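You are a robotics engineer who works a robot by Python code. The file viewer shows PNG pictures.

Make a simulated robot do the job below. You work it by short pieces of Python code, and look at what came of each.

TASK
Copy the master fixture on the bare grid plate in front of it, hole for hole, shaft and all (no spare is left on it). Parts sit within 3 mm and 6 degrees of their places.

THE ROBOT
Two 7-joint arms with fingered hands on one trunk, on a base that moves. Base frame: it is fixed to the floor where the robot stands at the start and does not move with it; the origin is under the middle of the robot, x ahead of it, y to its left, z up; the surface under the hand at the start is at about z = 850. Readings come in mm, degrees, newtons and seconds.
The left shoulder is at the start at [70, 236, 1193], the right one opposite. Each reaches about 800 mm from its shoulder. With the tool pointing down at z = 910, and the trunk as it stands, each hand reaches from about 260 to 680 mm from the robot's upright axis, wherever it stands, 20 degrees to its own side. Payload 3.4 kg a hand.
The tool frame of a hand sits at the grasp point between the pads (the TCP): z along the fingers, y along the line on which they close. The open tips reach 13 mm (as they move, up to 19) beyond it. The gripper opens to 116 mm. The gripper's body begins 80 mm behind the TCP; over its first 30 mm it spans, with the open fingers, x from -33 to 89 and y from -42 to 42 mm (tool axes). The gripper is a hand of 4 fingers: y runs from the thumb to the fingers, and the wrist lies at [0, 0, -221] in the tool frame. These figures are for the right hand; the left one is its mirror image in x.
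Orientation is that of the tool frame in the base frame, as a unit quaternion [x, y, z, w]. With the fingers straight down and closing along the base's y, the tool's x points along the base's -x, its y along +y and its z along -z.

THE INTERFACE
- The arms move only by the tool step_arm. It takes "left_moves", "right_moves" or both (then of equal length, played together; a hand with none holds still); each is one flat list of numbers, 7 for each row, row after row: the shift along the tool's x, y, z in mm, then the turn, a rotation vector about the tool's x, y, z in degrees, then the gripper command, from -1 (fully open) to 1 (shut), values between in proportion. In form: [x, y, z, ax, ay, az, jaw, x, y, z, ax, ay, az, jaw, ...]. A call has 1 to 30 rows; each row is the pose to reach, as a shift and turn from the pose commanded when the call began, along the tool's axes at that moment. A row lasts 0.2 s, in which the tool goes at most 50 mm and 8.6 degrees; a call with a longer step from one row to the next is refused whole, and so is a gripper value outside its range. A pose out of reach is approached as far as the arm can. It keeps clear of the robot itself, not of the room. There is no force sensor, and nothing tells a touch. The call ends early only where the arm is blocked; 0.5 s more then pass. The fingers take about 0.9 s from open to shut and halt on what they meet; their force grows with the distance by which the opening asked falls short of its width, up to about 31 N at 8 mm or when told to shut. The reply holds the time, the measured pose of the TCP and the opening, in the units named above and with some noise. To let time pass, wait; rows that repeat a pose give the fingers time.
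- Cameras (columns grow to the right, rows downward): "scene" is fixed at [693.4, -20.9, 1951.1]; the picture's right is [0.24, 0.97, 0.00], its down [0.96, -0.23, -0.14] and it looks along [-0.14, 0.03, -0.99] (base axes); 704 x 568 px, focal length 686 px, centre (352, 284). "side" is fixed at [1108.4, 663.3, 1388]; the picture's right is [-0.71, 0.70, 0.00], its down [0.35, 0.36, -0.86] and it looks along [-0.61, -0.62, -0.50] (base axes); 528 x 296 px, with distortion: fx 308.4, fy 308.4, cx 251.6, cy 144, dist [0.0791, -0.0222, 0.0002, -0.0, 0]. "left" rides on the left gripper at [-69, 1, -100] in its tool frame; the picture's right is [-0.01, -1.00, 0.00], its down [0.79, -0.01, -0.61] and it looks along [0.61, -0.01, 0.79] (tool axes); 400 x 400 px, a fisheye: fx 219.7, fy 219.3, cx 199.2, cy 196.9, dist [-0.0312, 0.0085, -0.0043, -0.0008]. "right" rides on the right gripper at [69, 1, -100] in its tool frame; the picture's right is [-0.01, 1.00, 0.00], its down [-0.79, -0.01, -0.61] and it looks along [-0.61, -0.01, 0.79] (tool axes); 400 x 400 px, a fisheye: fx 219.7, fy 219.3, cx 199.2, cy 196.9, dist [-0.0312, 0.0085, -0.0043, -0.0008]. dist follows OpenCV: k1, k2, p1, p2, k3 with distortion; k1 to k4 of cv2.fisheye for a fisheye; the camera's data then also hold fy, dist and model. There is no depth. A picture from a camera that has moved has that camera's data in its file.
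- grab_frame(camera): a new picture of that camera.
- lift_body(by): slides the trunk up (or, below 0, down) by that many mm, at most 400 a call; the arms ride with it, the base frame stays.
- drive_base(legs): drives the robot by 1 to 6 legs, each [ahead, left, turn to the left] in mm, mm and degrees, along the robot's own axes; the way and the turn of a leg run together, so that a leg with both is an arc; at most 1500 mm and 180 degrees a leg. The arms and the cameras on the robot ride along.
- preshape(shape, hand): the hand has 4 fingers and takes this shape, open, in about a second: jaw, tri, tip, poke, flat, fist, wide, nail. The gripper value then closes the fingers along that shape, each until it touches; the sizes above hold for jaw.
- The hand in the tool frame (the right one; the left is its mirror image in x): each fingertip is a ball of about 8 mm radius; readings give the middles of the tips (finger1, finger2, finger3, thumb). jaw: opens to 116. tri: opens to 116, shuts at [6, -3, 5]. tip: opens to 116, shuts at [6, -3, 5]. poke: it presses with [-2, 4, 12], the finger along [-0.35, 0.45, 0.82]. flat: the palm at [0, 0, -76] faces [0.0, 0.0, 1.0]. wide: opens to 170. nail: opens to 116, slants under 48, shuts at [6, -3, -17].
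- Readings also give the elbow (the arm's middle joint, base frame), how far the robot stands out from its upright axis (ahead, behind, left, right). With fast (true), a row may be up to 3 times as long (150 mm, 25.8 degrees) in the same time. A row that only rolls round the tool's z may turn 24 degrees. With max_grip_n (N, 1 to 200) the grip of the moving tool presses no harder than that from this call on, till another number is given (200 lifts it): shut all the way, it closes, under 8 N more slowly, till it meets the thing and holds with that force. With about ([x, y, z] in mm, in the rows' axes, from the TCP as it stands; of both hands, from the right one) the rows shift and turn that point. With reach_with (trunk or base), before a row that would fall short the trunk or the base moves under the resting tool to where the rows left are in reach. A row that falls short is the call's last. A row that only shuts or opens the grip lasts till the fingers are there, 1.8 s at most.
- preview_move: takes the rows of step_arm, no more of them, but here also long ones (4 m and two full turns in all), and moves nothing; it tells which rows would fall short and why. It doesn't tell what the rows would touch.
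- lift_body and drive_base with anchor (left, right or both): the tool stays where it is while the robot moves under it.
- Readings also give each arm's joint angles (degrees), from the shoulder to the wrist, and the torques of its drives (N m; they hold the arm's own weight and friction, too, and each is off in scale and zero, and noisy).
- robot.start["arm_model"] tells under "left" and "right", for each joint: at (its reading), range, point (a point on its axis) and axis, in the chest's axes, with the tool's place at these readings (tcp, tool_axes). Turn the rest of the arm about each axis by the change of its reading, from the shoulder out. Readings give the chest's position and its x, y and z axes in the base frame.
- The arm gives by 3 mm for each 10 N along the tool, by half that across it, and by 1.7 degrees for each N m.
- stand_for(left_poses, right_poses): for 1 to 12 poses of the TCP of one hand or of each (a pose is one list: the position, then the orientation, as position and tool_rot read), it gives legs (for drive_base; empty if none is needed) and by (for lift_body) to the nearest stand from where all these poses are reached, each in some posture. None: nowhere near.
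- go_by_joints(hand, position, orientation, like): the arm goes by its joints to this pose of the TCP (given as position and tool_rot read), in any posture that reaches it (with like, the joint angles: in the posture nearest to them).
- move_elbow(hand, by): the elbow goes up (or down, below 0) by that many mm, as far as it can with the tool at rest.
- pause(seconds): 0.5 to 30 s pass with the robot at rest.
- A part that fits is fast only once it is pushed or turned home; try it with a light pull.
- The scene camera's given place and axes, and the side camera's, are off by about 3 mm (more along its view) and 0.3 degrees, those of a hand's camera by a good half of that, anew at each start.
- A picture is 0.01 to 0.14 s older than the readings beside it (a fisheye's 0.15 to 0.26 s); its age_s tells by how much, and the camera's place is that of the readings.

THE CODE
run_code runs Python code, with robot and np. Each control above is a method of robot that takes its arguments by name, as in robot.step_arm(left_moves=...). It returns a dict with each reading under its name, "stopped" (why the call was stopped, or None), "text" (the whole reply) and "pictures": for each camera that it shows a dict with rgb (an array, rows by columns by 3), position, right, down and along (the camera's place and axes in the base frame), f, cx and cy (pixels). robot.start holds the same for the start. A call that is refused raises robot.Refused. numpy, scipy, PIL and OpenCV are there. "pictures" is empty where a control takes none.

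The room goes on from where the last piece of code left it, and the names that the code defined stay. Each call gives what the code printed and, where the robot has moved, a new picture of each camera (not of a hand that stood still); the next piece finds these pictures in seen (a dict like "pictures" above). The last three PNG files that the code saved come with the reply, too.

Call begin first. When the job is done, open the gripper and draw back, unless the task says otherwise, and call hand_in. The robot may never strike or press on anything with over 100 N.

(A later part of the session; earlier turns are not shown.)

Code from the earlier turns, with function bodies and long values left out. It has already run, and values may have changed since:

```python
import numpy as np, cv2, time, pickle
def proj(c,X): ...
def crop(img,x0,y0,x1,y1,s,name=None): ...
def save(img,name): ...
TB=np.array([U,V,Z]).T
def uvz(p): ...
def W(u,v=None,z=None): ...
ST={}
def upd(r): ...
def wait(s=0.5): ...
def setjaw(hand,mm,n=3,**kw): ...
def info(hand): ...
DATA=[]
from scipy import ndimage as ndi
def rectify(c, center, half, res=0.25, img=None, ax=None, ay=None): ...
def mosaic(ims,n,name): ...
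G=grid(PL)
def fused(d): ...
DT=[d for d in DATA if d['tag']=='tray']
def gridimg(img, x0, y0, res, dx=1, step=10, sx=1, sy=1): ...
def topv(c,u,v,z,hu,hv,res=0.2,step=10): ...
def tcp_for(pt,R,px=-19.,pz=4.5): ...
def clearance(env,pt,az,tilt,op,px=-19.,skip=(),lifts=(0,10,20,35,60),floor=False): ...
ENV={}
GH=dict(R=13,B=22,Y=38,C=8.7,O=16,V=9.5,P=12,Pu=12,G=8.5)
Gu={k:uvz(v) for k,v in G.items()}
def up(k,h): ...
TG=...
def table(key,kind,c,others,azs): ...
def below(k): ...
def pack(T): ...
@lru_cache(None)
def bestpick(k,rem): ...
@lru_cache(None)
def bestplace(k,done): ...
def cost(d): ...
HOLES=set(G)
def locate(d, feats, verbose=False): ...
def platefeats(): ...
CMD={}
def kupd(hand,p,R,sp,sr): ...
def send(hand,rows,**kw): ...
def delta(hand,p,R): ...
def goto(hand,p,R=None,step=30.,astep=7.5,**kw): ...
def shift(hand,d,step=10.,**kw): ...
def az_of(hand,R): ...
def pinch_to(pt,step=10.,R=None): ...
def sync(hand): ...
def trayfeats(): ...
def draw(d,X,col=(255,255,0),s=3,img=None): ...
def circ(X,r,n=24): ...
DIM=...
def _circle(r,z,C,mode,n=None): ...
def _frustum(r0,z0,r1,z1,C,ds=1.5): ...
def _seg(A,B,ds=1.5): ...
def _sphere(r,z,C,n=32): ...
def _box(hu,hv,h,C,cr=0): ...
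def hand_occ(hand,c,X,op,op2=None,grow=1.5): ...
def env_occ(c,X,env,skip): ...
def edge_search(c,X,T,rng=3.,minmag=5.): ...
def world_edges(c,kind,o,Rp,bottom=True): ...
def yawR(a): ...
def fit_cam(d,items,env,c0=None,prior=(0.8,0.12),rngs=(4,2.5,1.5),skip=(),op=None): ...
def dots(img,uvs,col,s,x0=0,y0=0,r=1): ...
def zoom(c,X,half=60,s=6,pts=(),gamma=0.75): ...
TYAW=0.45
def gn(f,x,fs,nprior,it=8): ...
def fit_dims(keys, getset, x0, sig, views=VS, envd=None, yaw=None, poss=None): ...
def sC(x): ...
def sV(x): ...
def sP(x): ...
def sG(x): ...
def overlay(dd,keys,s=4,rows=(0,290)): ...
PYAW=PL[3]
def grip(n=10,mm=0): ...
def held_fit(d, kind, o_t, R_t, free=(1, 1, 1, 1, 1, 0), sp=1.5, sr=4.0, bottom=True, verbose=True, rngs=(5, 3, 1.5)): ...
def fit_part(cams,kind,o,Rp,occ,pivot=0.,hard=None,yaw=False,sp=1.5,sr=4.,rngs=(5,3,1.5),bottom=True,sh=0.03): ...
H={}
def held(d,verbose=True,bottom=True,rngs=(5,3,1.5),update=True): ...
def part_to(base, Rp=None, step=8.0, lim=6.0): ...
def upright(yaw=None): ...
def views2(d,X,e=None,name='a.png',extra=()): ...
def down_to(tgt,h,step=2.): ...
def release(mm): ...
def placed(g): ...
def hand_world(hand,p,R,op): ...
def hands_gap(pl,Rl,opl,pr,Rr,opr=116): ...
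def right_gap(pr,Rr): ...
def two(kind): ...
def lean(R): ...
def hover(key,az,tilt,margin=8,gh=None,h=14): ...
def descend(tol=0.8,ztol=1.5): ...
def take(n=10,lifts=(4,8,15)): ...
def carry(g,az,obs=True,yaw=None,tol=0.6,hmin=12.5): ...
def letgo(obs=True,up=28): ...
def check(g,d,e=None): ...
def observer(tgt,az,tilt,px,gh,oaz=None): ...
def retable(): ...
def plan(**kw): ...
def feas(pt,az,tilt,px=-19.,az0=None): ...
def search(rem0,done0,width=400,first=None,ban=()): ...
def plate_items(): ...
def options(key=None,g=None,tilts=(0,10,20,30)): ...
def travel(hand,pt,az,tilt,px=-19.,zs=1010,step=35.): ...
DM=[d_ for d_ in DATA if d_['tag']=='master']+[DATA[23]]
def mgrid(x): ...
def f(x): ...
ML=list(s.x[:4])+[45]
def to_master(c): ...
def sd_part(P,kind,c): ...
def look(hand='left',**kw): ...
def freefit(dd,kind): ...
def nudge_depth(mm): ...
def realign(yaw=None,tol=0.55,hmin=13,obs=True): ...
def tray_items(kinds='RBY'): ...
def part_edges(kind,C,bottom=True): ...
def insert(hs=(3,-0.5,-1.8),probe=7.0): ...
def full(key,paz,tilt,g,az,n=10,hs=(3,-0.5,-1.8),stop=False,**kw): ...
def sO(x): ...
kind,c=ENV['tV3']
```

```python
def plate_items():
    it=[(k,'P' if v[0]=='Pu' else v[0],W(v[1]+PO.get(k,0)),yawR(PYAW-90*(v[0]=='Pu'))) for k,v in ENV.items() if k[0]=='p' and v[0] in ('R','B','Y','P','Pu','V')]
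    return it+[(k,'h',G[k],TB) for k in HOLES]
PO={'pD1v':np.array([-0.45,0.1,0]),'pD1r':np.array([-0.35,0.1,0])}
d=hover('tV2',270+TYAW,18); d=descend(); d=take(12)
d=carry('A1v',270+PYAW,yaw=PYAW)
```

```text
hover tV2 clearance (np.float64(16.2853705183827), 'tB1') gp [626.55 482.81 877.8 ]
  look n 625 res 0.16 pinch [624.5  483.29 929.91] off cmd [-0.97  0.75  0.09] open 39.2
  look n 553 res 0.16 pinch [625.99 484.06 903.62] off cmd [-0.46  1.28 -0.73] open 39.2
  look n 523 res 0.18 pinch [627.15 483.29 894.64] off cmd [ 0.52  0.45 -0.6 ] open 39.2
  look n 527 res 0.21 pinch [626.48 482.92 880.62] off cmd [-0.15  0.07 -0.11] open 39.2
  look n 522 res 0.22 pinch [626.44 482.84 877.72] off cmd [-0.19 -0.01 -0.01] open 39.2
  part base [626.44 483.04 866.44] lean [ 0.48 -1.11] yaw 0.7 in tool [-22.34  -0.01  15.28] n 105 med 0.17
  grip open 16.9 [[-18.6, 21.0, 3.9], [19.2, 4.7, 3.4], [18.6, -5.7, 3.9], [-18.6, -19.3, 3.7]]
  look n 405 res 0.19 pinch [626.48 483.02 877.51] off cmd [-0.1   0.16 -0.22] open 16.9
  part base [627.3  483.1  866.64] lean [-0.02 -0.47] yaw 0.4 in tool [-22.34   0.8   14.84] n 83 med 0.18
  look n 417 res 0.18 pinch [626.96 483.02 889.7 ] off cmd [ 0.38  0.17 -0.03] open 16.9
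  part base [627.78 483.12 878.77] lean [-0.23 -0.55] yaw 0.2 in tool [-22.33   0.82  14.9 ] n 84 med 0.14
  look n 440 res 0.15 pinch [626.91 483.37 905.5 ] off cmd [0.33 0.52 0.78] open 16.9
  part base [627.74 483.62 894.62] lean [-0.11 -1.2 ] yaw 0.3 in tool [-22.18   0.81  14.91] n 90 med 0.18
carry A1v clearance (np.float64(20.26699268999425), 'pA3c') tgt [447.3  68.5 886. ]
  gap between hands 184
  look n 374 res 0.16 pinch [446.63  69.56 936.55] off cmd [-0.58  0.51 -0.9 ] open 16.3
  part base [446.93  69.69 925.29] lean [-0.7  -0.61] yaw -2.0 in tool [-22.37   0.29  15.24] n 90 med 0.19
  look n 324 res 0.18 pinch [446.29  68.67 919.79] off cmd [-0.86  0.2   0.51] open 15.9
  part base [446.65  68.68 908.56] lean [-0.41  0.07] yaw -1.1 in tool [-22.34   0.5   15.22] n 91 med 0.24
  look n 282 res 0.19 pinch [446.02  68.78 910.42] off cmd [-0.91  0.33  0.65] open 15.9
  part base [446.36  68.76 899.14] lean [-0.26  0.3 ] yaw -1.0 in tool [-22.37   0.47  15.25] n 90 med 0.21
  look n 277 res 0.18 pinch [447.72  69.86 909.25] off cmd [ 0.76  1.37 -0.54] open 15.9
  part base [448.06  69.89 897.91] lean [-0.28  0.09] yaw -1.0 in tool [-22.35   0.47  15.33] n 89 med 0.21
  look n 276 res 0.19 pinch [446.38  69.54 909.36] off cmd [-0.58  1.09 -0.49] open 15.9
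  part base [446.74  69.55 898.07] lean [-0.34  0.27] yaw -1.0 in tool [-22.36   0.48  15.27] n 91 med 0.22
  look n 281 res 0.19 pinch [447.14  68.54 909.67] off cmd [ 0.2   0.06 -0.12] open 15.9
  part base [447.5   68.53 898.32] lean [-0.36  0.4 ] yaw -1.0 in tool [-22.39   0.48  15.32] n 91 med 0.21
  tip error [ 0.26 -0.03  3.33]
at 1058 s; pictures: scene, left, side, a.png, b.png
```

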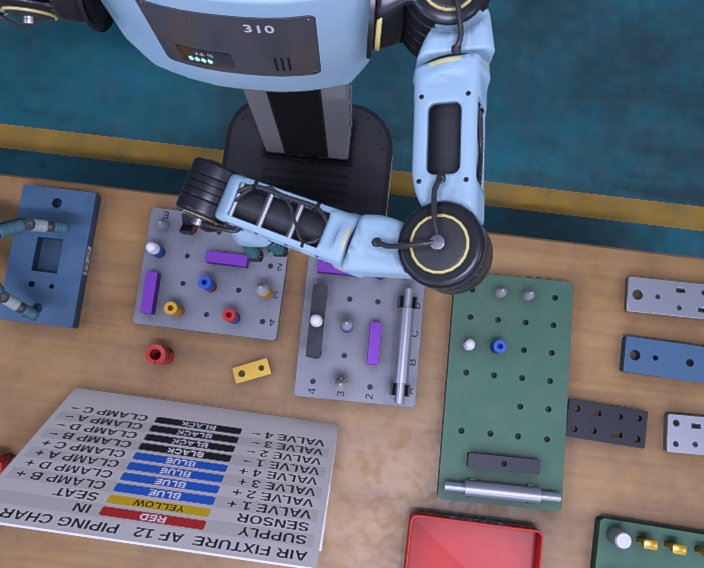

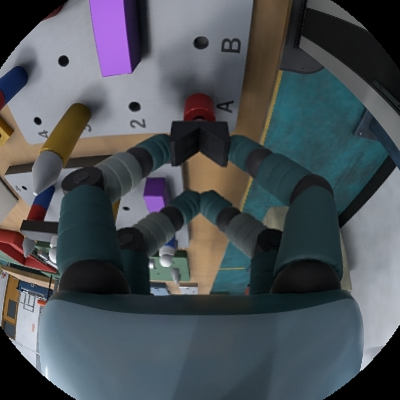

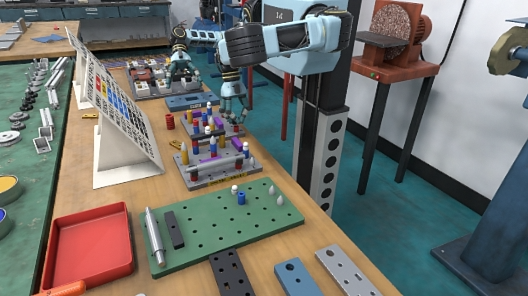

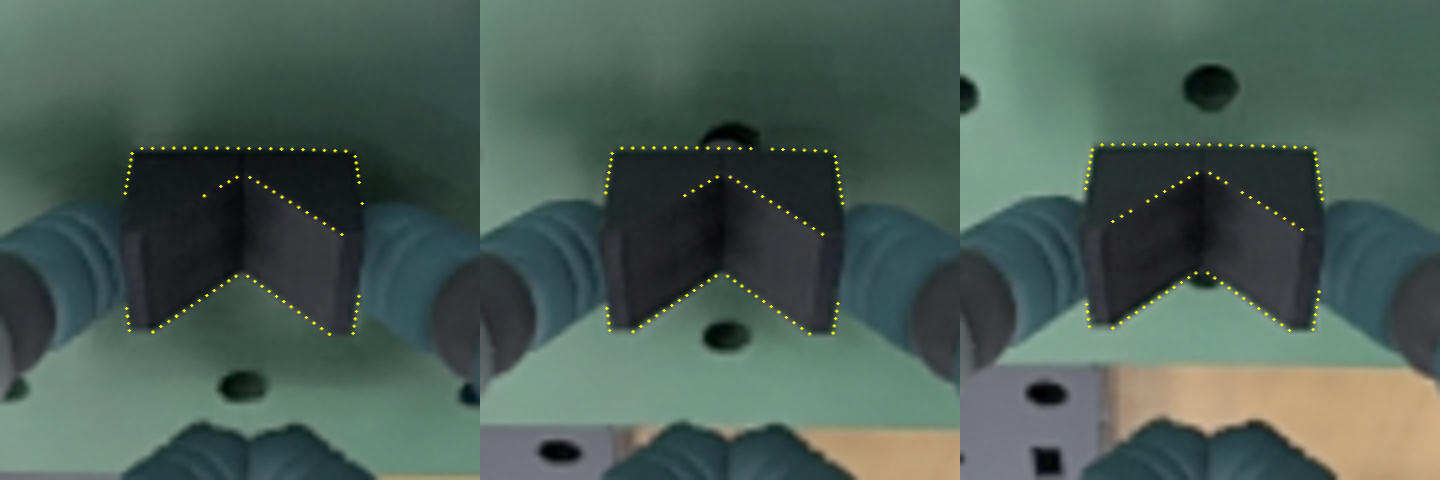

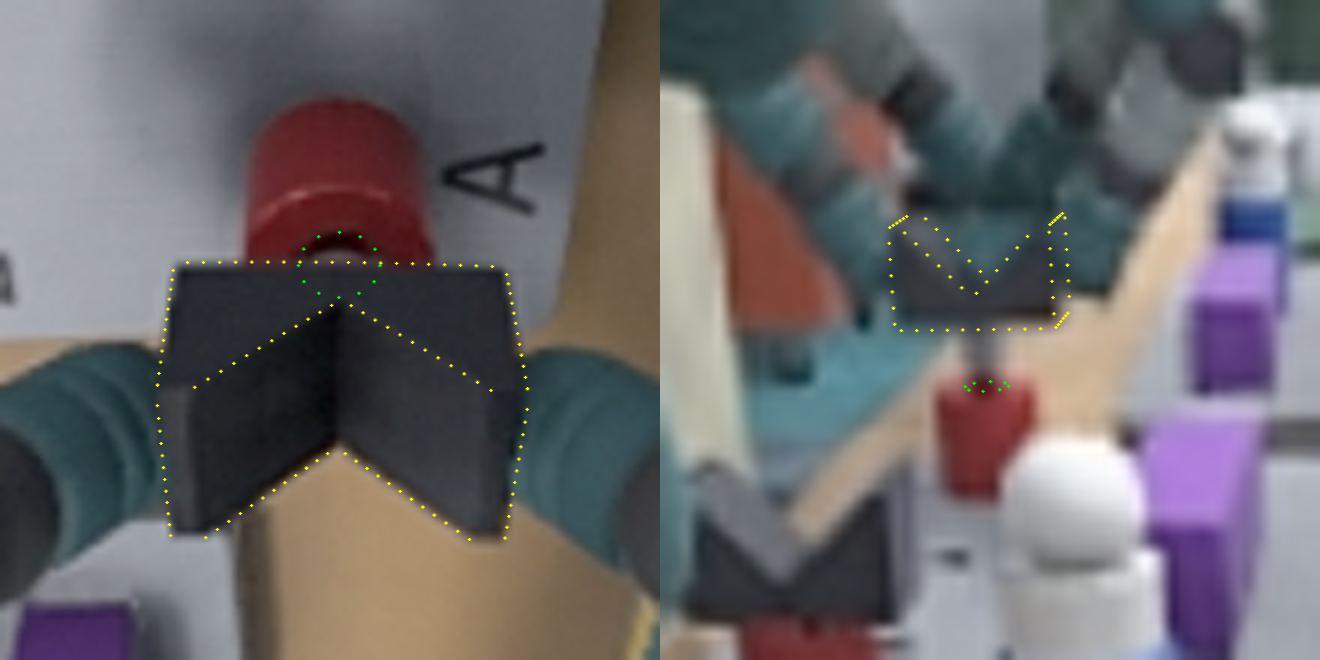

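```python
d=insert(); d=letgo()
SV=[]
for p,az,t in [((770,462,960),180,10),((775,420,940),230,15),((780,462,940),270,0)]:
    try:
        travel('left',np.array(p,float),az,t,px=-19. if t else 0.,zs=1010 if not SV else 960); d=look(); d['ce']=d['cp']; SV.append(d); info('left')
    except RuntimeError as ex: print(p,ex)
mosaic([crop(x['c']['rgb'],50,0,350,290,2) for x in SV],3,'a.png')
```

```text
part base [447.31  68.8  892.29] lean [-0.21  0.3 ] yaw -1.0 in tool [-22.38   0.46  15.36] n 89 med 0.20
  part base [448.1   67.8  889.28] lean [-0.16 -0.08] yaw -0.9 in tool [-22.27   0.46  15.34] n 88 med 0.22
  part base [447.55  68.11 886.34] lean [-0.3  -1.43] yaw -0.8 in tool [-21.93   0.49  15.23] n 87 med 0.21
  part base [447.36  68.68 886.14] lean [-0.23 -0.66] yaw -0.8 in tool [-22.12   0.55  15.33] n 89 med 0.22
  open 39.0
  look n 395 res 0.18 pinch [446.11  67.79 924.17] off cmd [-0.82 -0.71  0.61] open 39.0
  check A1v offset [ 0.03  0.14 -0.03] lean [-0.02 -0.99] yaw 0.3 n 110 med 0.20
  look n 220 res 0.27 pinch [769.3  462.42 960.46] off cmd [-0.69  0.41  0.43] open 39.0
left uvz [786.1  462.56 966.3 ] open 39.0 joints [90.0, 45.6, -100.2, 49.8, 95.9, -72.3, -86.2] elbow [ 440.  454. 1225.]
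  look n 281 res 0.17 pinch [774.15 418.88 941.07] off cmd [-0.81 -1.14  1.04] open 39.0
left uvz [785.54 432.24 950.  ] open 39.0 joints [89.5, 43.2, -102.6, 60.0, 81.9, -72.9, -20.5] elbow [ 450.  446. 1225.]
  look n 415 res 0.20 pinch [778.42 461.82 940.53] off cmd [-1.6  -0.18  0.53] open 39.0
left uvz [778.01 462.27 943.9 ] open 39.0 joints [84.0, 31.4, -92.3, 24.4, 92.7, -82.8, -7.1] elbow [ 478.  393. 1203.]
at 1086 s; pictures: scene, left, side, c.png, a.png
```

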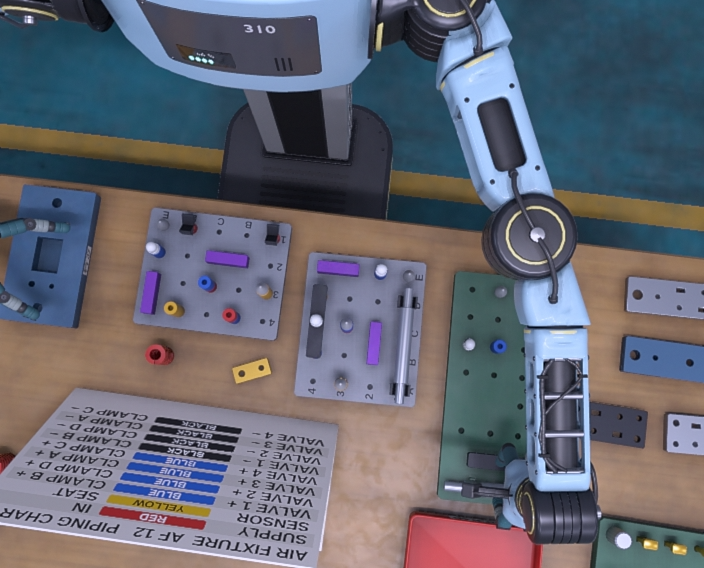

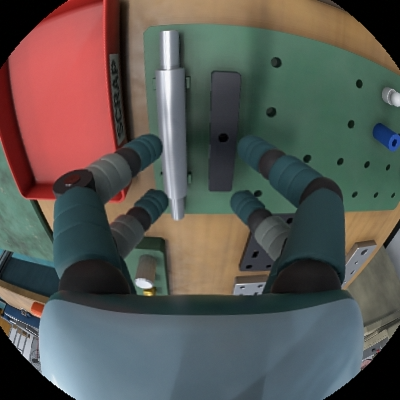

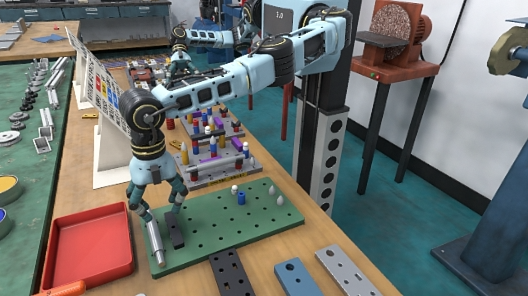

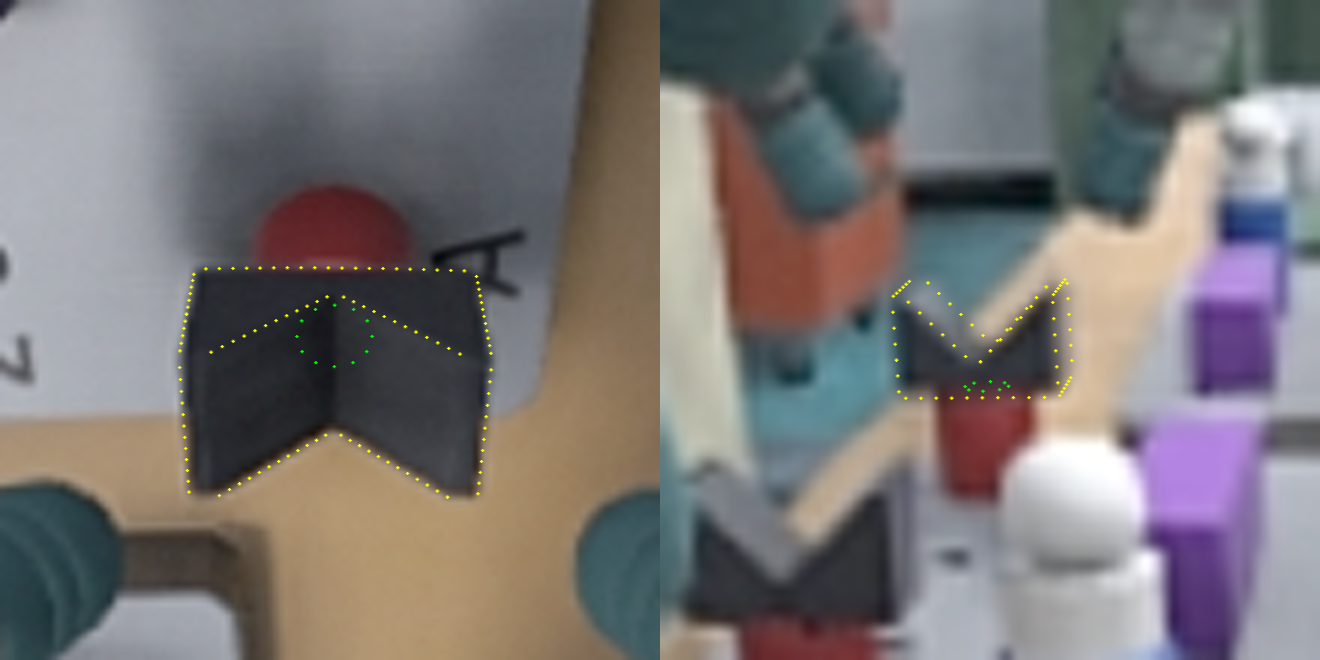

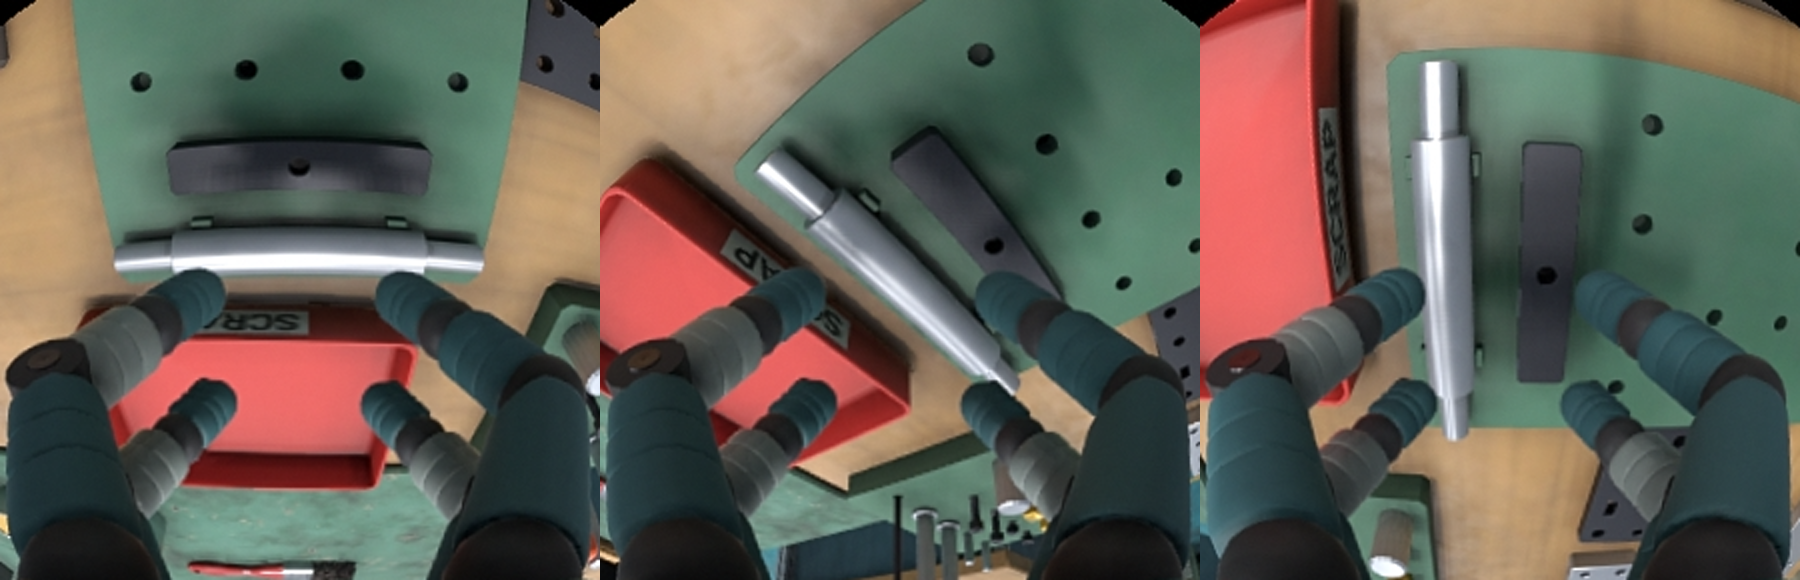

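```python
def fit_shaft(views,x0,fixdims=False,env=None,skip=('tS',),rngs=(5,3,2,1.5)):
    x=np.array(x0,float); sig=np.r_[3,3,3,1,np.ones(4)*(0.01 if fixdims else 2)]
    def model(x,c):
        DIM['S']=tuple(x[4:8]); return world_edges(c,'S',W(x[:3]),yawR(x[3]))
    for rng in rngs:
        ob=[]
        for dd in views:
            c=dd['ce']; X,T,_=model(x,c); q,nn,w,_=edge_search(c,X,T,rng)
            ok=(w>0)&~hand_occ(dd['hand'],c,X,dd['r'][dd['hand']+'_opening'])
            if env is not None: ok&=~env_occ(c,X,env,skip)
            ob.append((c,q[ok],nn[ok],w[ok]))
        def f(x):
            out=[]
            for c,q,nn,w in ob:
                X,T,_=model(x,c); uv=proj(c,X); t=proj(c,X+0.3*T)-uv; t/=np.linalg.norm(t,axis=1)[:,None]+1e-9; n2=np.stack([-t[:,1],t[:,0]],1)
                j=(((q[:,None]-uv[None])**2).sum(2)+200*(1-abs(nn@n2.T))).argmin(1); out.append(((uv[j]-q)*n2[j]).sum(1)*w/0.4)
            return np.concatenate(out+[(x-x0)/sig])
        for it in range(5):
            r=f(x); J=np.stack([np.clip((f(x+0.02*e)-r)/0.02,-12,12) for e in np.eye(8)],1); J[-8:]=np.diag(1/sig); w=1/(1+(r/(1.0 if rng<2.5 else 3))**2); w[-8:]=1
            x=x-np.linalg.solve(J.T@(J*w[:,None]),J.T@(r*w))
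    DIM['S']=tuple(x[4:8]); print('shaft',x,'med %.2f'%(np.median(abs(f(x)))*0.4)); return x
SH=fit_shaft(SV+[DT[3],DT[4]],np.array([800,462,879,0.45,11,57.5,7,87.5]))
ims=[]
for dd in SV:
    c=dd['ce']; im=crop(c['rgb'],50,0,350,240,2.2); X,T,_=world_edges(c,'S',W(SH[:3]),yawR(SH[3])); ims.append(dots(im,proj(c,X),(255,255,0),2.2,50,0))
mosaic(ims,3,'a.png')
save(np.hstack([topv(SV[i]['ce'],830,450,z,40,60,0.25) for i,z in ((0,880),(1,880),(2,880))]),'b.png')
print(ENV['tG'])
```

```text
shaft [800.19 462.3  877.69   0.49   9.99  57.42   6.18  88.02] med 0.31
('G', array([759.61, 462.13, 866.3 ]))
at 1086 s; pictures: a.png, b.png
```

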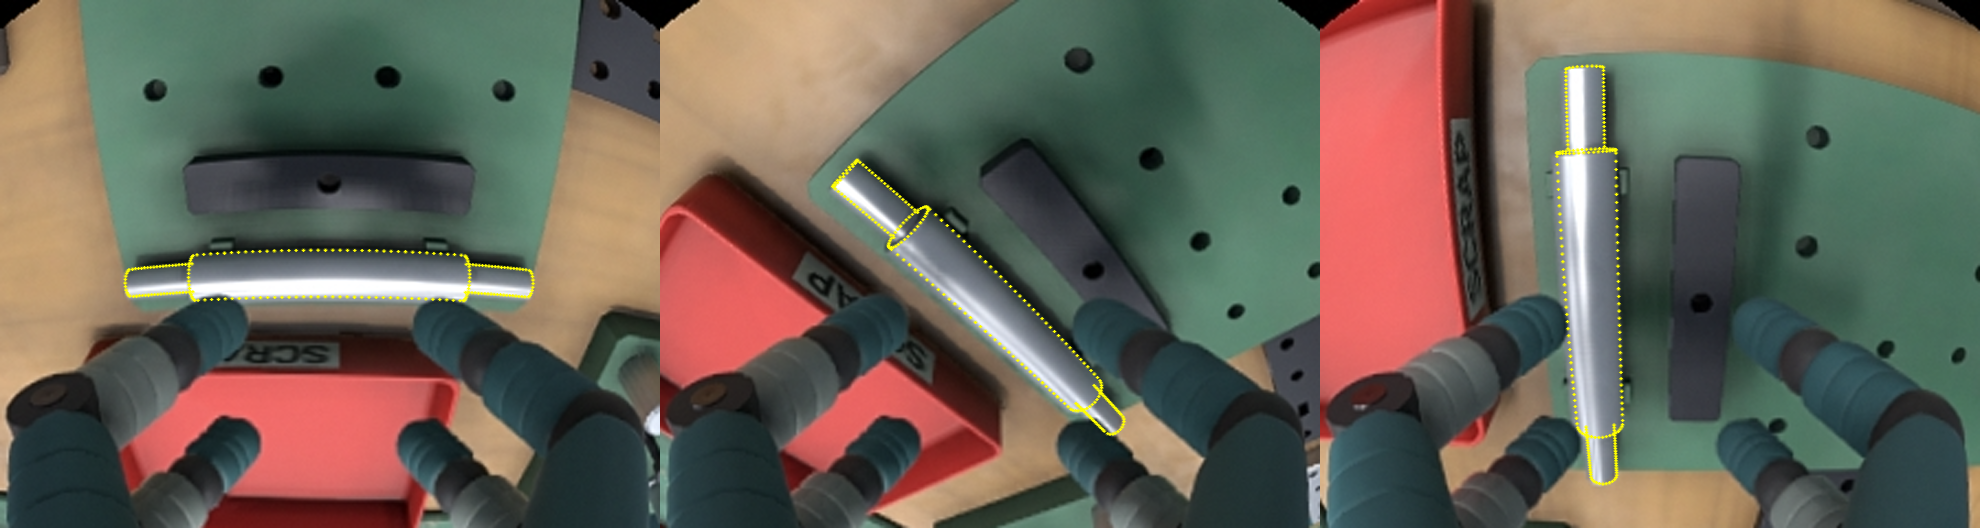

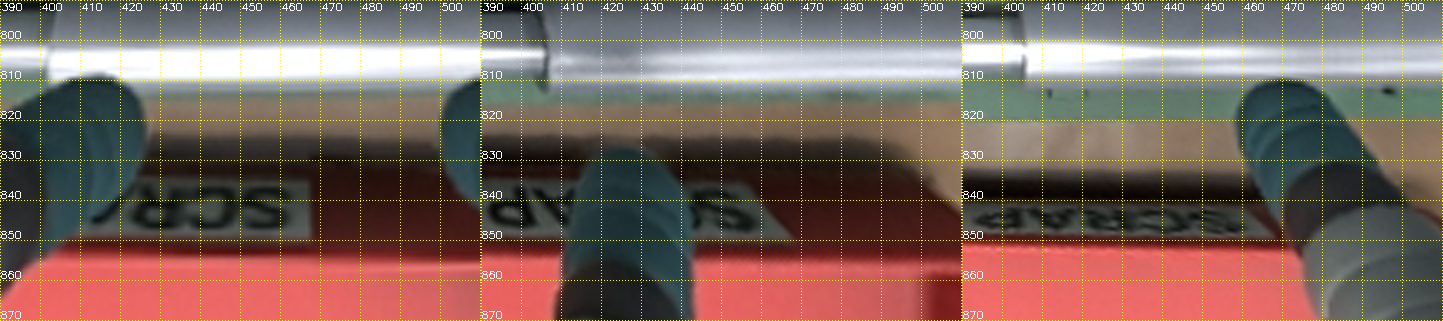

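```python
SD_=tuple(SH[4:8])
mc=to_master((Gu['A1']+Gu['D1'])/2+[0,0,34.5])
for x in DM: 
    if 'ce' not in x: x['ce']=fused(x)
menv={k:v for k,v in ENV.items() if k[0]=='m'}
xm=fit_shaft([DM[3],DM[4],DM[5]],np.r_[mc,ML[3],SD_],fixdims=True,rngs=(3,2,1.5)); print('master shaft offset',xm[:3]-mc,xm[3]-ML[3])
DIM['S']=SD_
shift('left',(0,0,40),step=15)
r=upd(robot.drive_base(legs=[[55,0,0]],anchor='both')); print(r['robot x, y, heading'],r['stands out']); wait(0.5)
sync('left'); sync('right'); info('left'); info('right')
d=look()
```

```text
shaft [599.03 291.12 900.49 -89.33  10.    57.42   6.19  88.02] med 0.34
master shaft offset [0.69 0.26 0.12] 0.042372033620893035
[215.7, -37.4, -19.7] [623.0, 263.0, 501.0, 524.0]
left uvz [778.31 462.92 984.7 ] open 39.0 joints [87.7, 53.9, -90.5, 63.1, 89.7, -87.1, 9.2] elbow [ 473.  484. 1222.]
right uvz [ 549.14 -249.75  964.7 ] open 115.9 joints [-32.7, 47.4, 33.0, 121.1, 102.2, -87.5, -162.6] elbow [ 217. -407. 1075.]
  look n 476 res 0.20 pinch [778.37 462.48 981.53] off cmd [ 0.04 -0.44  1.33] open 39.0
at 1091 s; pictures: scene, left, side
```

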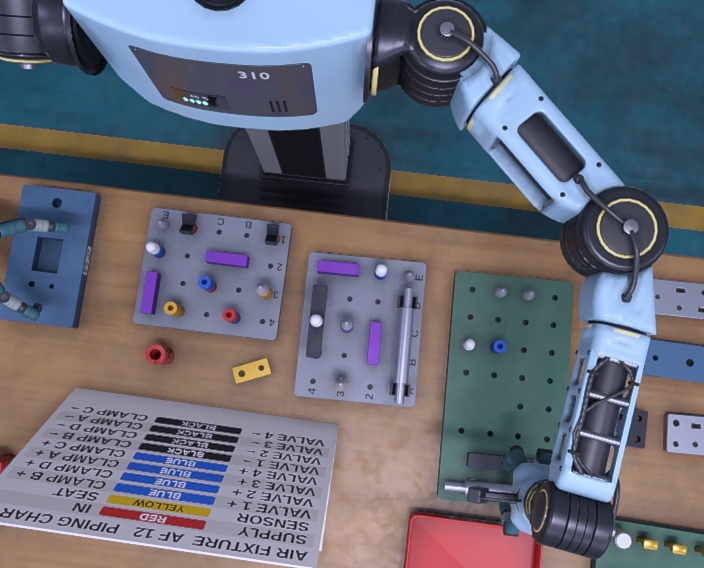

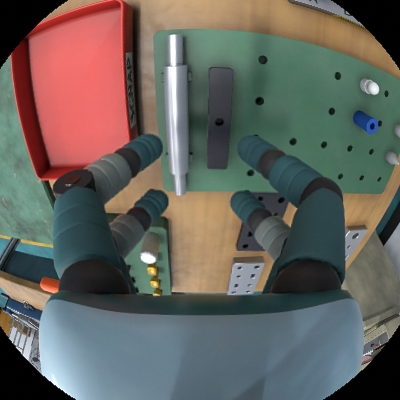

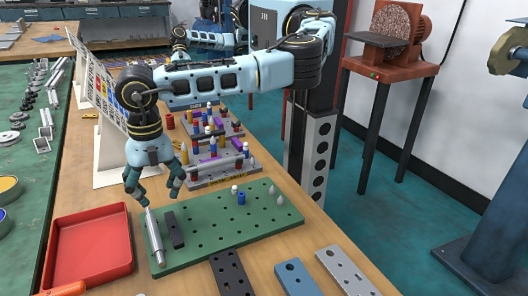

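```python
_held=held
def held(d,verbose=True,update=True,**kw):
    if H['kind']!='S': return _held(d,verbose=verbose,update=update,**kw)
    c=d['cp']; o=d['p']+d['R']@H['o']; Rp=d['R']@H['R']; op=16 if H['shut'] else 24
    o1,R1,inf=fit_part([c],'S',o,Rp,[lambda X:hand_occ('left',c,X,op,op,grow=0.5)],yaw=True,sp=1.0,sr=1.5,rngs=(4,2.5,1.5))
    if update: H['o'],H['R']=d['R'].T@(o1-d['p']),d['R'].T@R1
    d['part']=(o1,R1,inf); d['tip']=uvz(o1); a=uvz(R1[:,1])
    if verbose: print('  shaft',uvz(o1),'yaw %.2f pitch %.2f'%(np.degrees(np.arctan2(-a[0],a[1])),np.degrees(np.arcsin(a[2]))),'in tool',d['R'].T@(o1-d['p']),'n',inf['n'],'med %.2f'%inf['med'])
    return o1,R1
stg=(Gu['A1']+Gu['D1'])/2+[0,0,34.5]
print(feas(stg,270+PYAW,0,0.),feas(np.r_[SH[:2],877],270.5,0,0.), clearance(ENV,stg,270+PYAW,0,30,px=0.,skip=('pA1v','pD1v')))
H.clear(); H.update(kind='S',gh=0,key='tS',gp=np.r_[SH[:2],876.8],shut=False); gp=H['gp']
setjaw('left',23.5); CMD['left']['ang']=(270.5,0,0.)
pinch_to(gp+[0,0,50],step=15); d=look(); pinch_to(gp+[0,0,30]); d=look(); pinch_to(gp+[0,0,21]); d=look()
H['o']=d['R'].T@(W(SH[:3])-d['p']); H['R']=d['R'].T@yawR(SH[3]); held(d,update=False); print(d['r']['left_fingertips']); info('left')
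save(zoom(d['cp'],W(gp),100,5,[(d['part'][2]['X'][0],(255,255,0))]),'a.png')
```

```text
True True (np.float64(9.830858185900372), 'pBC2')
  look n 256 res 0.23 pinch [804.16 460.91 925.56] off cmd [ 3.99 -1.38 -1.24] open 22.9
  look n 242 res 0.25 pinch [800.57 461.07 906.56] off cmd [ 0.39 -1.21 -0.24] open 22.9
  look n 208 res 0.23 pinch [800.97 460.95 897.59] off cmd [ 0.79 -1.33 -0.21] open 22.9
  shaft [800.24 464.13 871.08] yaw 0.29 pitch 3.92 in tool [ 3.27 -0.63 30.99] n 177 med 0.30
[[-17.9, 19.7, 5.0], [19.6, 20.1, 5.0], [19.5, -20.1, 4.1], [-18.6, -19.8, 5.3]]
left uvz [799.65 461.32 901.1 ] open 22.9 joints [78.1, 43.9, -89.6, 46.6, 89.2, -78.4, 3.2] elbow [ 496.  448. 1188.]
at 1098 s; pictures: scene, left, side, a.png
```

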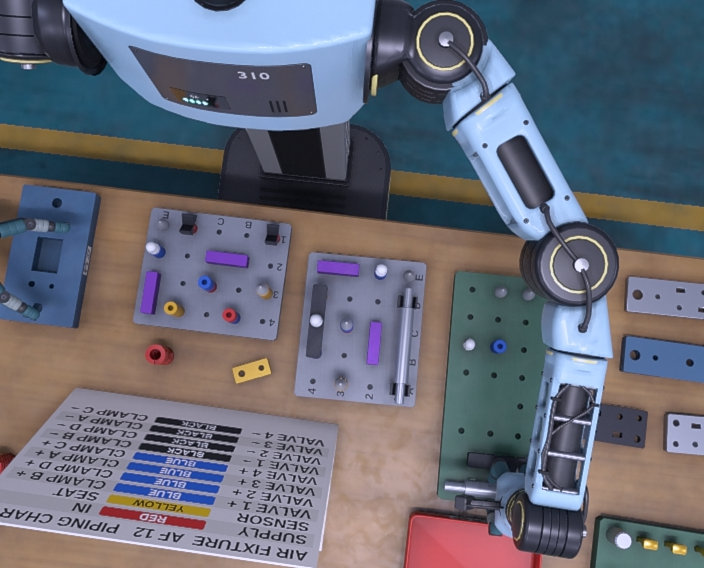

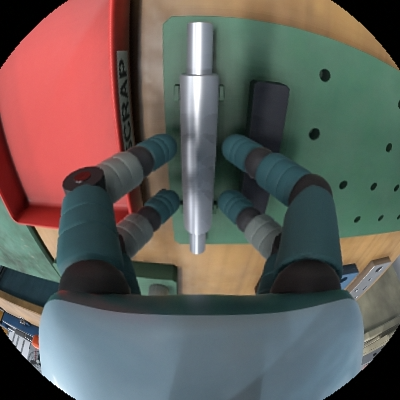

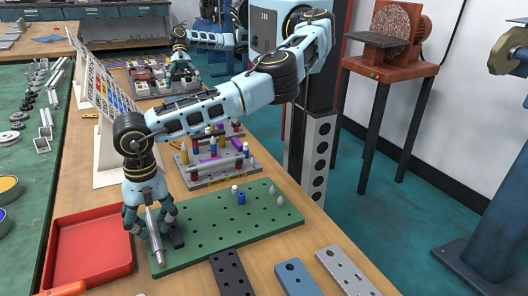

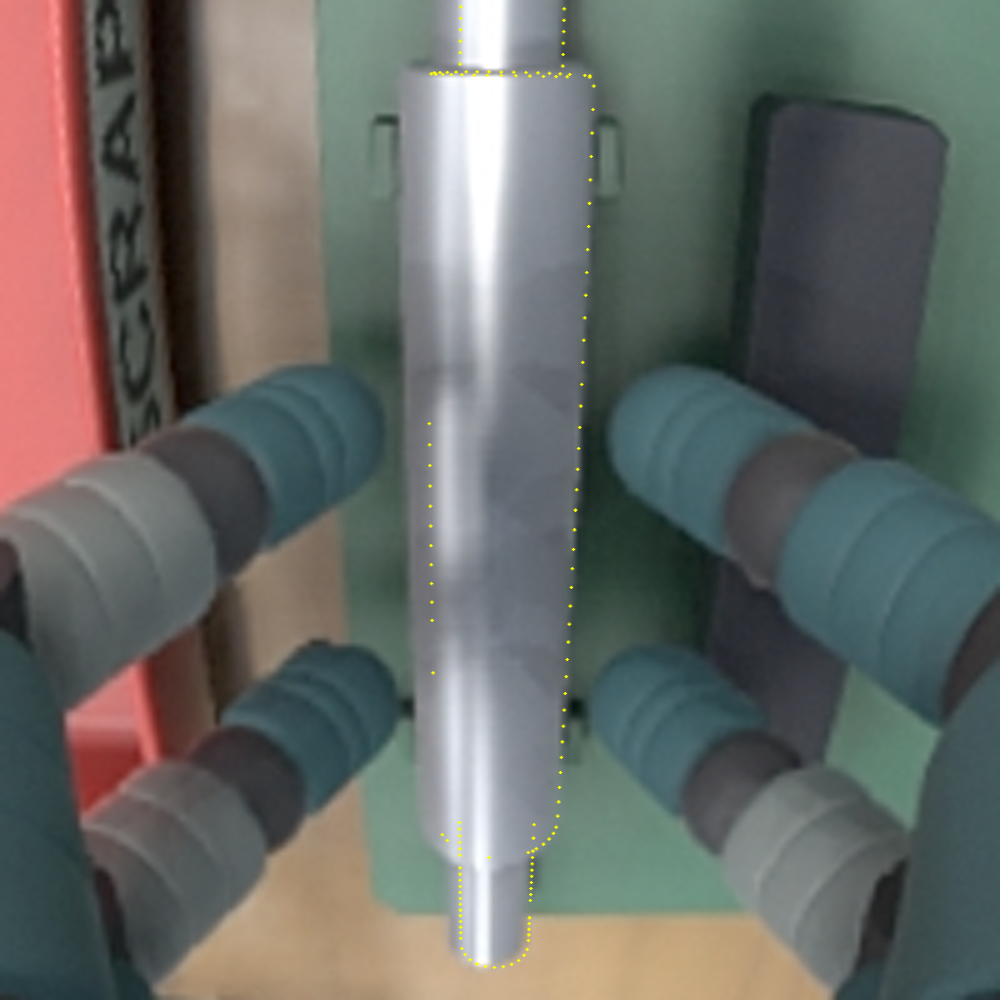

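```python
c=d['cp']
im=rectify(c,W(800.2,462,877.3),(20,100),0.125)
save(np.vstack([gridimg(im,780.2,362,0.125,step=5),gridimg(rectify(SV[2]['ce'],W(800.2,462,877.3),(20,100),0.125),780.2,362,0.125,step=5),gridimg(rectify(SV[0]['ce'],W(800.2,462,877.3),(20,100),0.125),780.2,362,0.125,step=5)]),'a.png')
for cc in (c,SV[2]['ce'],DATA[-2]['cp']):
  im=rectify(cc,W(800.2,462,877.3),(20,100),0.125).astype(float)
  for v0,v1 in ((380,398),(428,440),(455,475)):
    pr=im[:,int((v0-362)*8):int((v1-362)*8)].mean(1); ch=(pr[:,1]-pr[:,2])/(pr.mean(1)); g=ndi.gaussian_filter1d(ch,2,order=1)
    u=780.2+np.arange(len(ch))/8; a=u[60:140][g[60:140].argmin()]; b=u[180:270][g[180:270].argmax()]; print(v0,v1,'%.2f %.2f mid %.2f width %.2f'%(a,b,(a+b)/2,b-a))
```

```text
380 398 794.95 809.33 mid 802.14 width 14.38
428 440 790.58 813.58 mid 802.08 width 23.00
455 475 789.95 813.33 mid 801.64 width 23.38
380 398 794.20 809.08 mid 801.64 width 14.88
428 440 789.58 812.83 mid 801.20 width 23.25
455 475 789.58 812.33 mid 800.95 width 22.75
380 398 794.95 809.45 mid 802.20 width 14.50
428 440 790.45 813.58 mid 802.01 width 23.12
455 475 790.08 813.33 mid 801.70 width 23.25
at 1098 s; pictures: a.png
```

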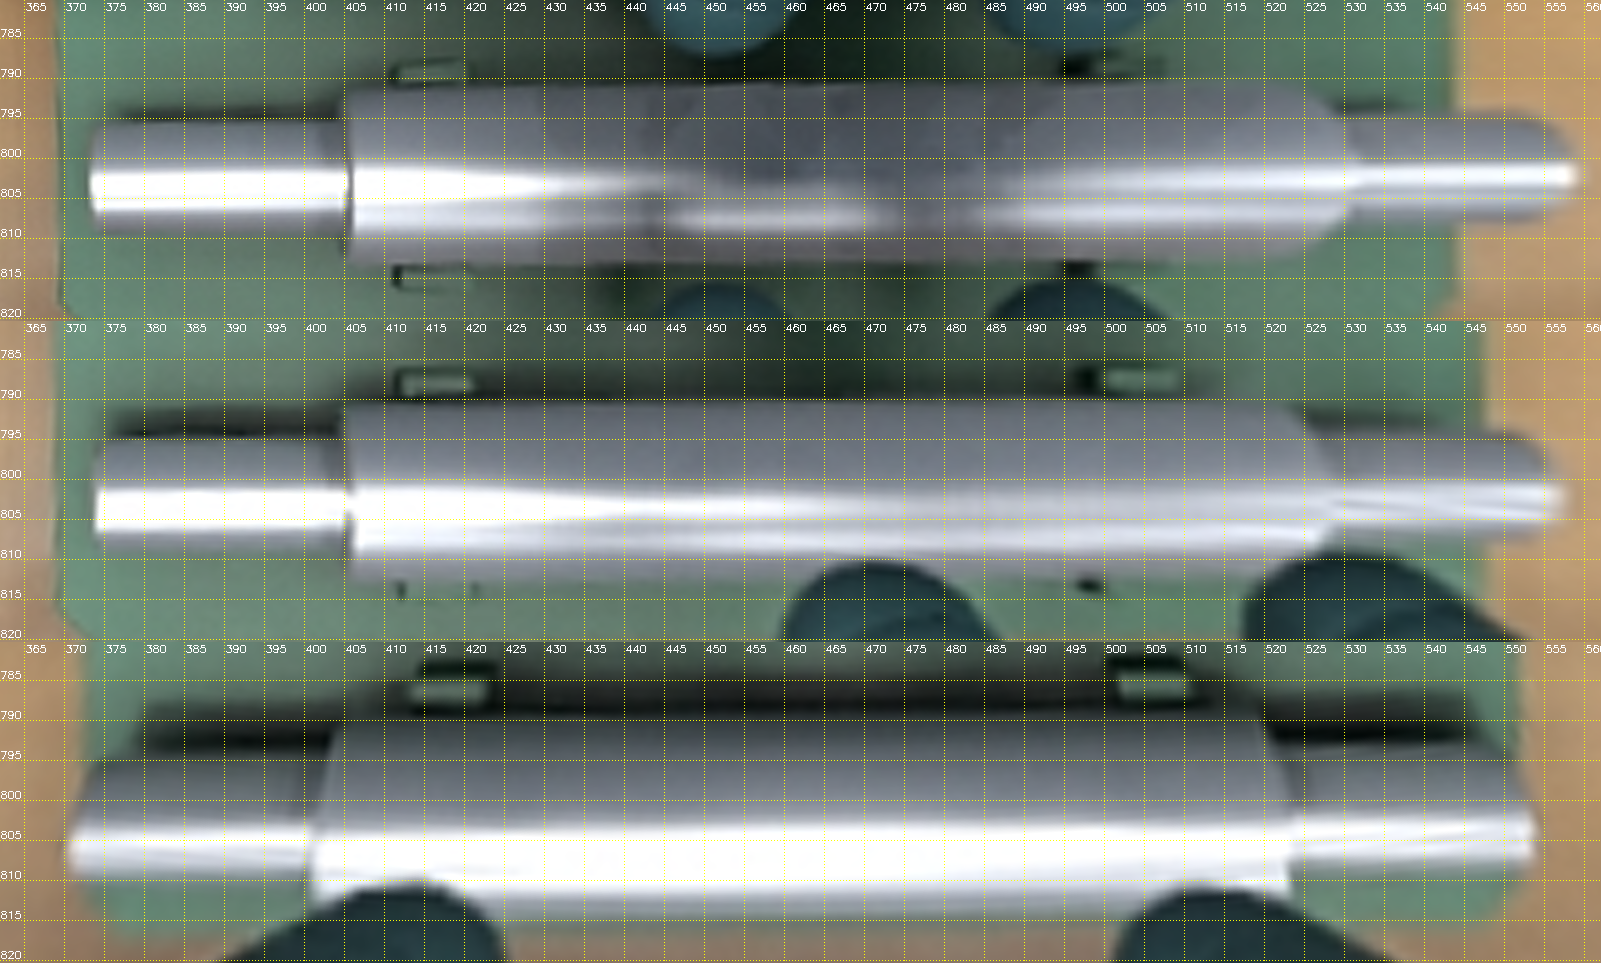

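```python
def shaftcam(c):
    im=c['rgb'].astype(np.float32); L=im.mean(2); c2=dict(c)
    c2['rgb']=np.stack([np.clip(128+3*(im[...,1]-im[...,2]),0,255),np.minimum(L,125),np.minimum(L,125)*0.5],2).astype(np.float32); return c2
vs=[dict(x,ce=shaftcam(x['cp'])) for x in (SV+DATA[-3:])]
SH=fit_shaft(vs,np.array([801.5,462.2,877.3,0.45,11,57.5,7,88]),rngs=(2,1.5,1.5))
DIM['S']=(11.,SH[5],7.,SH[7]); SH[2]=877.3
def held(d,verbose=True,update=True,**kw):
    if H['kind']!='S': return _held(d,verbose=verbose,update=update,**kw)
    c=shaftcam(d['cp']); o=d['p']+d['R']@H['o']; Rp=d['R']@H['R']; op=18 if H['shut'] else 25
    o1,R1,inf=fit_part([c],'S',o,Rp,[lambda X:hand_occ('left',c,X,op,op,grow=0.5)],yaw=True,sp=0.5,sr=0.5,rngs=(2.5,2,1.5),hard=Rp[:,2],sh=H.get('sh',0.15))
    if update: H['o'],H['R']=d['R'].T@(o1-d['p']),d['R'].T@R1
    d['part']=(o1,R1,inf); d['tip']=uvz(o1); a=uvz(R1[:,1])
    if verbose: print('  shaft',uvz(o1),'yaw %.2f pitch %.2f'%(np.degrees(np.arctan2(-a[0],a[1])),np.degrees(np.arcsin(a[2]))),'in tool',d['R'].T@(o1-d['p']),'n',inf['n'],'med %.2f'%inf['med'])
    return o1,R1
H['gp']=gp=np.r_[SH[0]+0.3,SH[1],877.0]
setjaw('left',30); setjaw('left',25); print(ST['r']['left_opening'])
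for h in (21,16):
    pinch_to(gp+[0,0,h],step=3); d=look()
for h in (10,5,0):
    pinch_to(gp+[0,0,h],step=2); d=look(free=h>5); print('   ',d['r']['left_fingertips'])
H['o']=d['R'].T@(W(SH[:3])-d['p']); H['R']=d['R'].T@yawR(SH[3]); held(d,update=False)
save(zoom(d['cp'],W(gp),130,4,[(d['part'][2]['X'][0],(255,255,0))]),'a.png')
```

```text
shaft [801.78 462.46 876.73   0.41  11.12  57.58   6.97  88.14] med 0.18
25.6
  look n 206 res 0.28 pinch [802.34 461.68 897.72] off cmd [ 0.28 -0.76 -0.28] open 26.0
  look n 200 res 0.25 pinch [801.86 463.21 894.58] off cmd [-0.24  0.72  1.58] open 26.0
  look n 189 res 0.26 pinch [800.6  463.84 888.55] off cmd [-1.5   1.39  1.55] open 26.0
    [[-18.9, 19.9, 4.0], [18.9, 19.8, 3.9], [19.0, -20.4, 3.8], [-17.9, -20.0, 4.0]]
  look n 175 res 0.26 pinch [802.31 463.27 882.2 ] off cmd [0.21 0.82 0.2 ] open 26.0
    [[-18.9, 19.9, 4.0], [18.9, 19.8, 3.9], [19.0, -20.4, 3.8], [-17.9, -20.0, 4.0]]
  look n 181 res 0.31 pinch [801.95 464.13 876.52] off cmd [-0.14  1.69 -0.48] open 26.0
    [[-18.9, 19.9, 4.0], [18.9, 19.8, 3.9], [19.0, -20.4, 3.8], [-17.9, -20.0, 4.0]]
  shaft [801.78 462.62 877.1 ] yaw 0.49 pitch -0.30 in tool [-1.52 -0.17  3.92] n 216 med 0.21
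at 1107 s; pictures: scene, left, side, a.png
```

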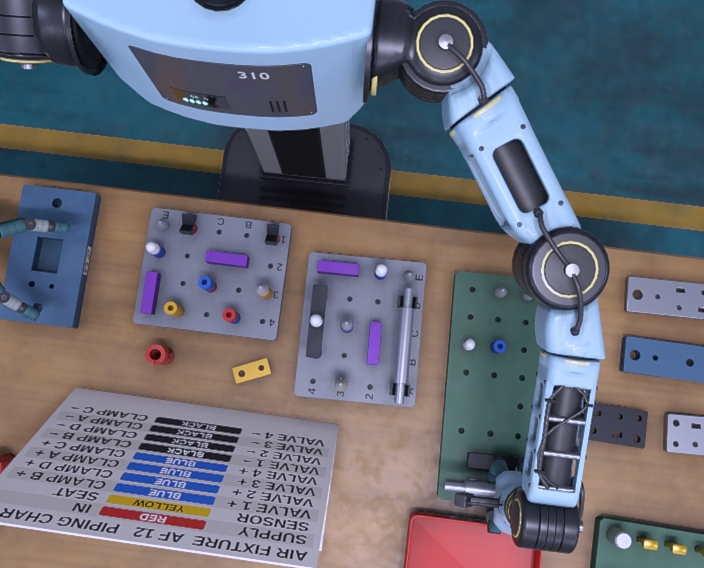

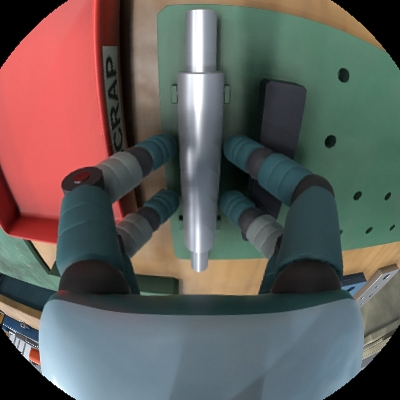

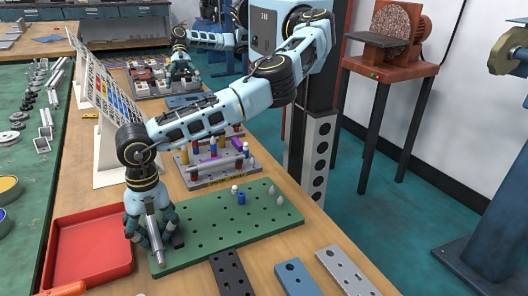

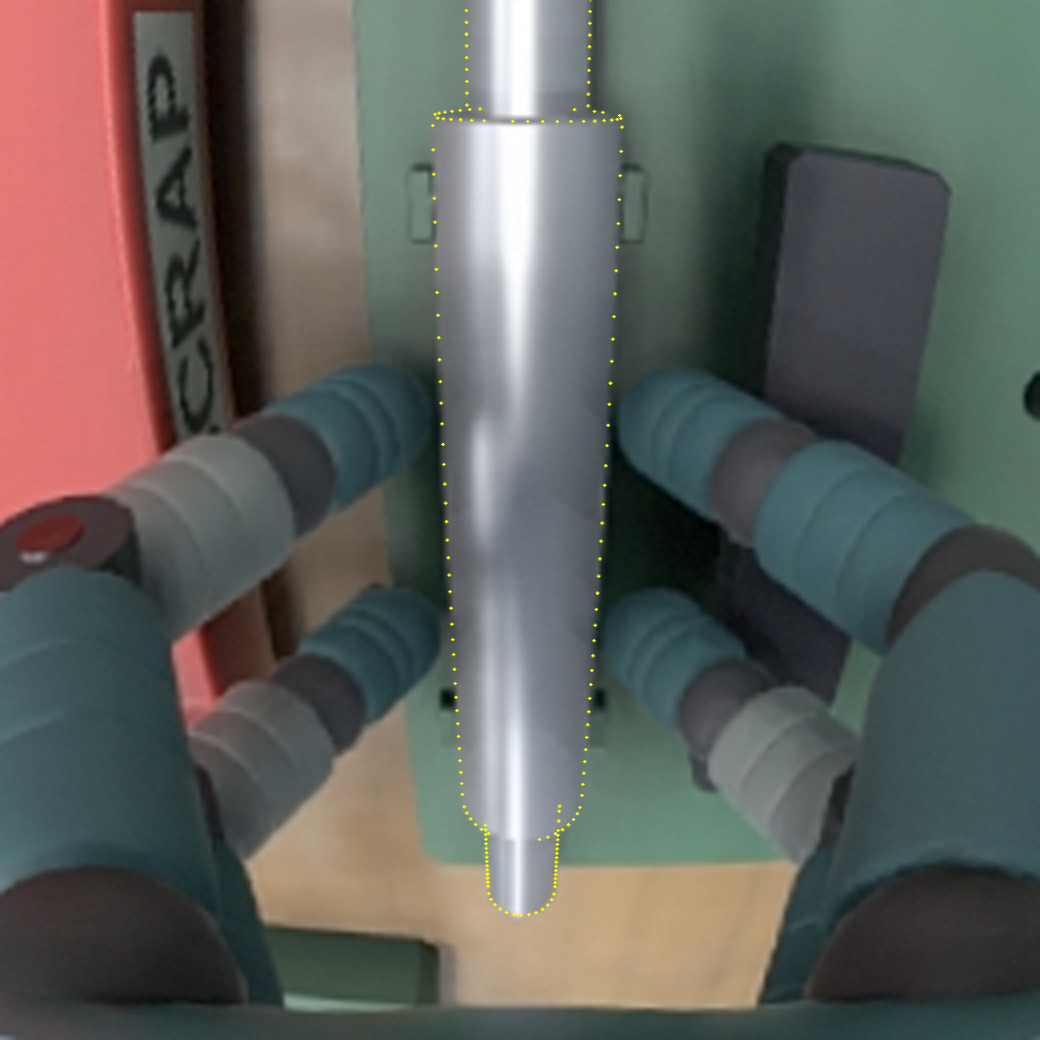

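```python
grip(22); H['shut']=True; H['sh']=0.6; ims=[]
for dz in (0,4,8,15):
    if dz: shift('left',(0,0,dz),step=3)
    d=look(free=dz==15,skip=('tS',)); held(d)
    ims.append(zoom(d['cp'],d['part'][0],140,2,[(d['part'][2]['X'][0],(255,255,0))]))
mosaic(ims[1:],3,'a.png'); print(d['r']['left_fingertips'])
```

```text
grip open 20.1 [[-19.5, 15.4, 4.7], [19.3, 15.3, 4.0], [19.6, -16.2, 3.4], [-18.5, -15.9, 2.8]]
  look n 170 res 0.23 pinch [802.5  464.06 876.3 ] off cmd [ 0.41  1.61 -0.7 ] open 20.1
  shaft [802.35 462.52 877.3 ] yaw 0.86 pitch -0.04 in tool [-1.54 -0.16  3.5 ] n 193 med 0.18
  look n 175 res 0.24 pinch [803.27 463.84 879.25] off cmd [ 1.18  1.39 -1.75] open 20.1
  shaft [803.15 462.34 880.26] yaw 0.91 pitch -0.29 in tool [-1.5  -0.13  3.48] n 198 med 0.21
  look n 193 res 0.26 pinch [802.3  462.87 889.41] off cmd [0.22 0.41 0.41] open 20.0
  shaft [802.14 461.32 890.42] yaw 0.83 pitch -0.23 in tool [-1.55 -0.17  3.5 ] n 203 med 0.19
  look n 217 res 0.27 pinch [801.81 463.5  904.36] off cmd [-0.28  1.04  0.36] open 19.8
  shaft [801.5  461.94 905.32] yaw 0.66 pitch -0.09 in tool [-1.56 -0.33  3.54] n 200 med 0.18
[[-18.5, 14.5, 4.4], [19.3, 15.3, 4.0], [19.6, -16.2, 3.4], [-17.9, -15.9, 4.6]]
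at 1116 s; pictures: scene, left, side, a.png
```

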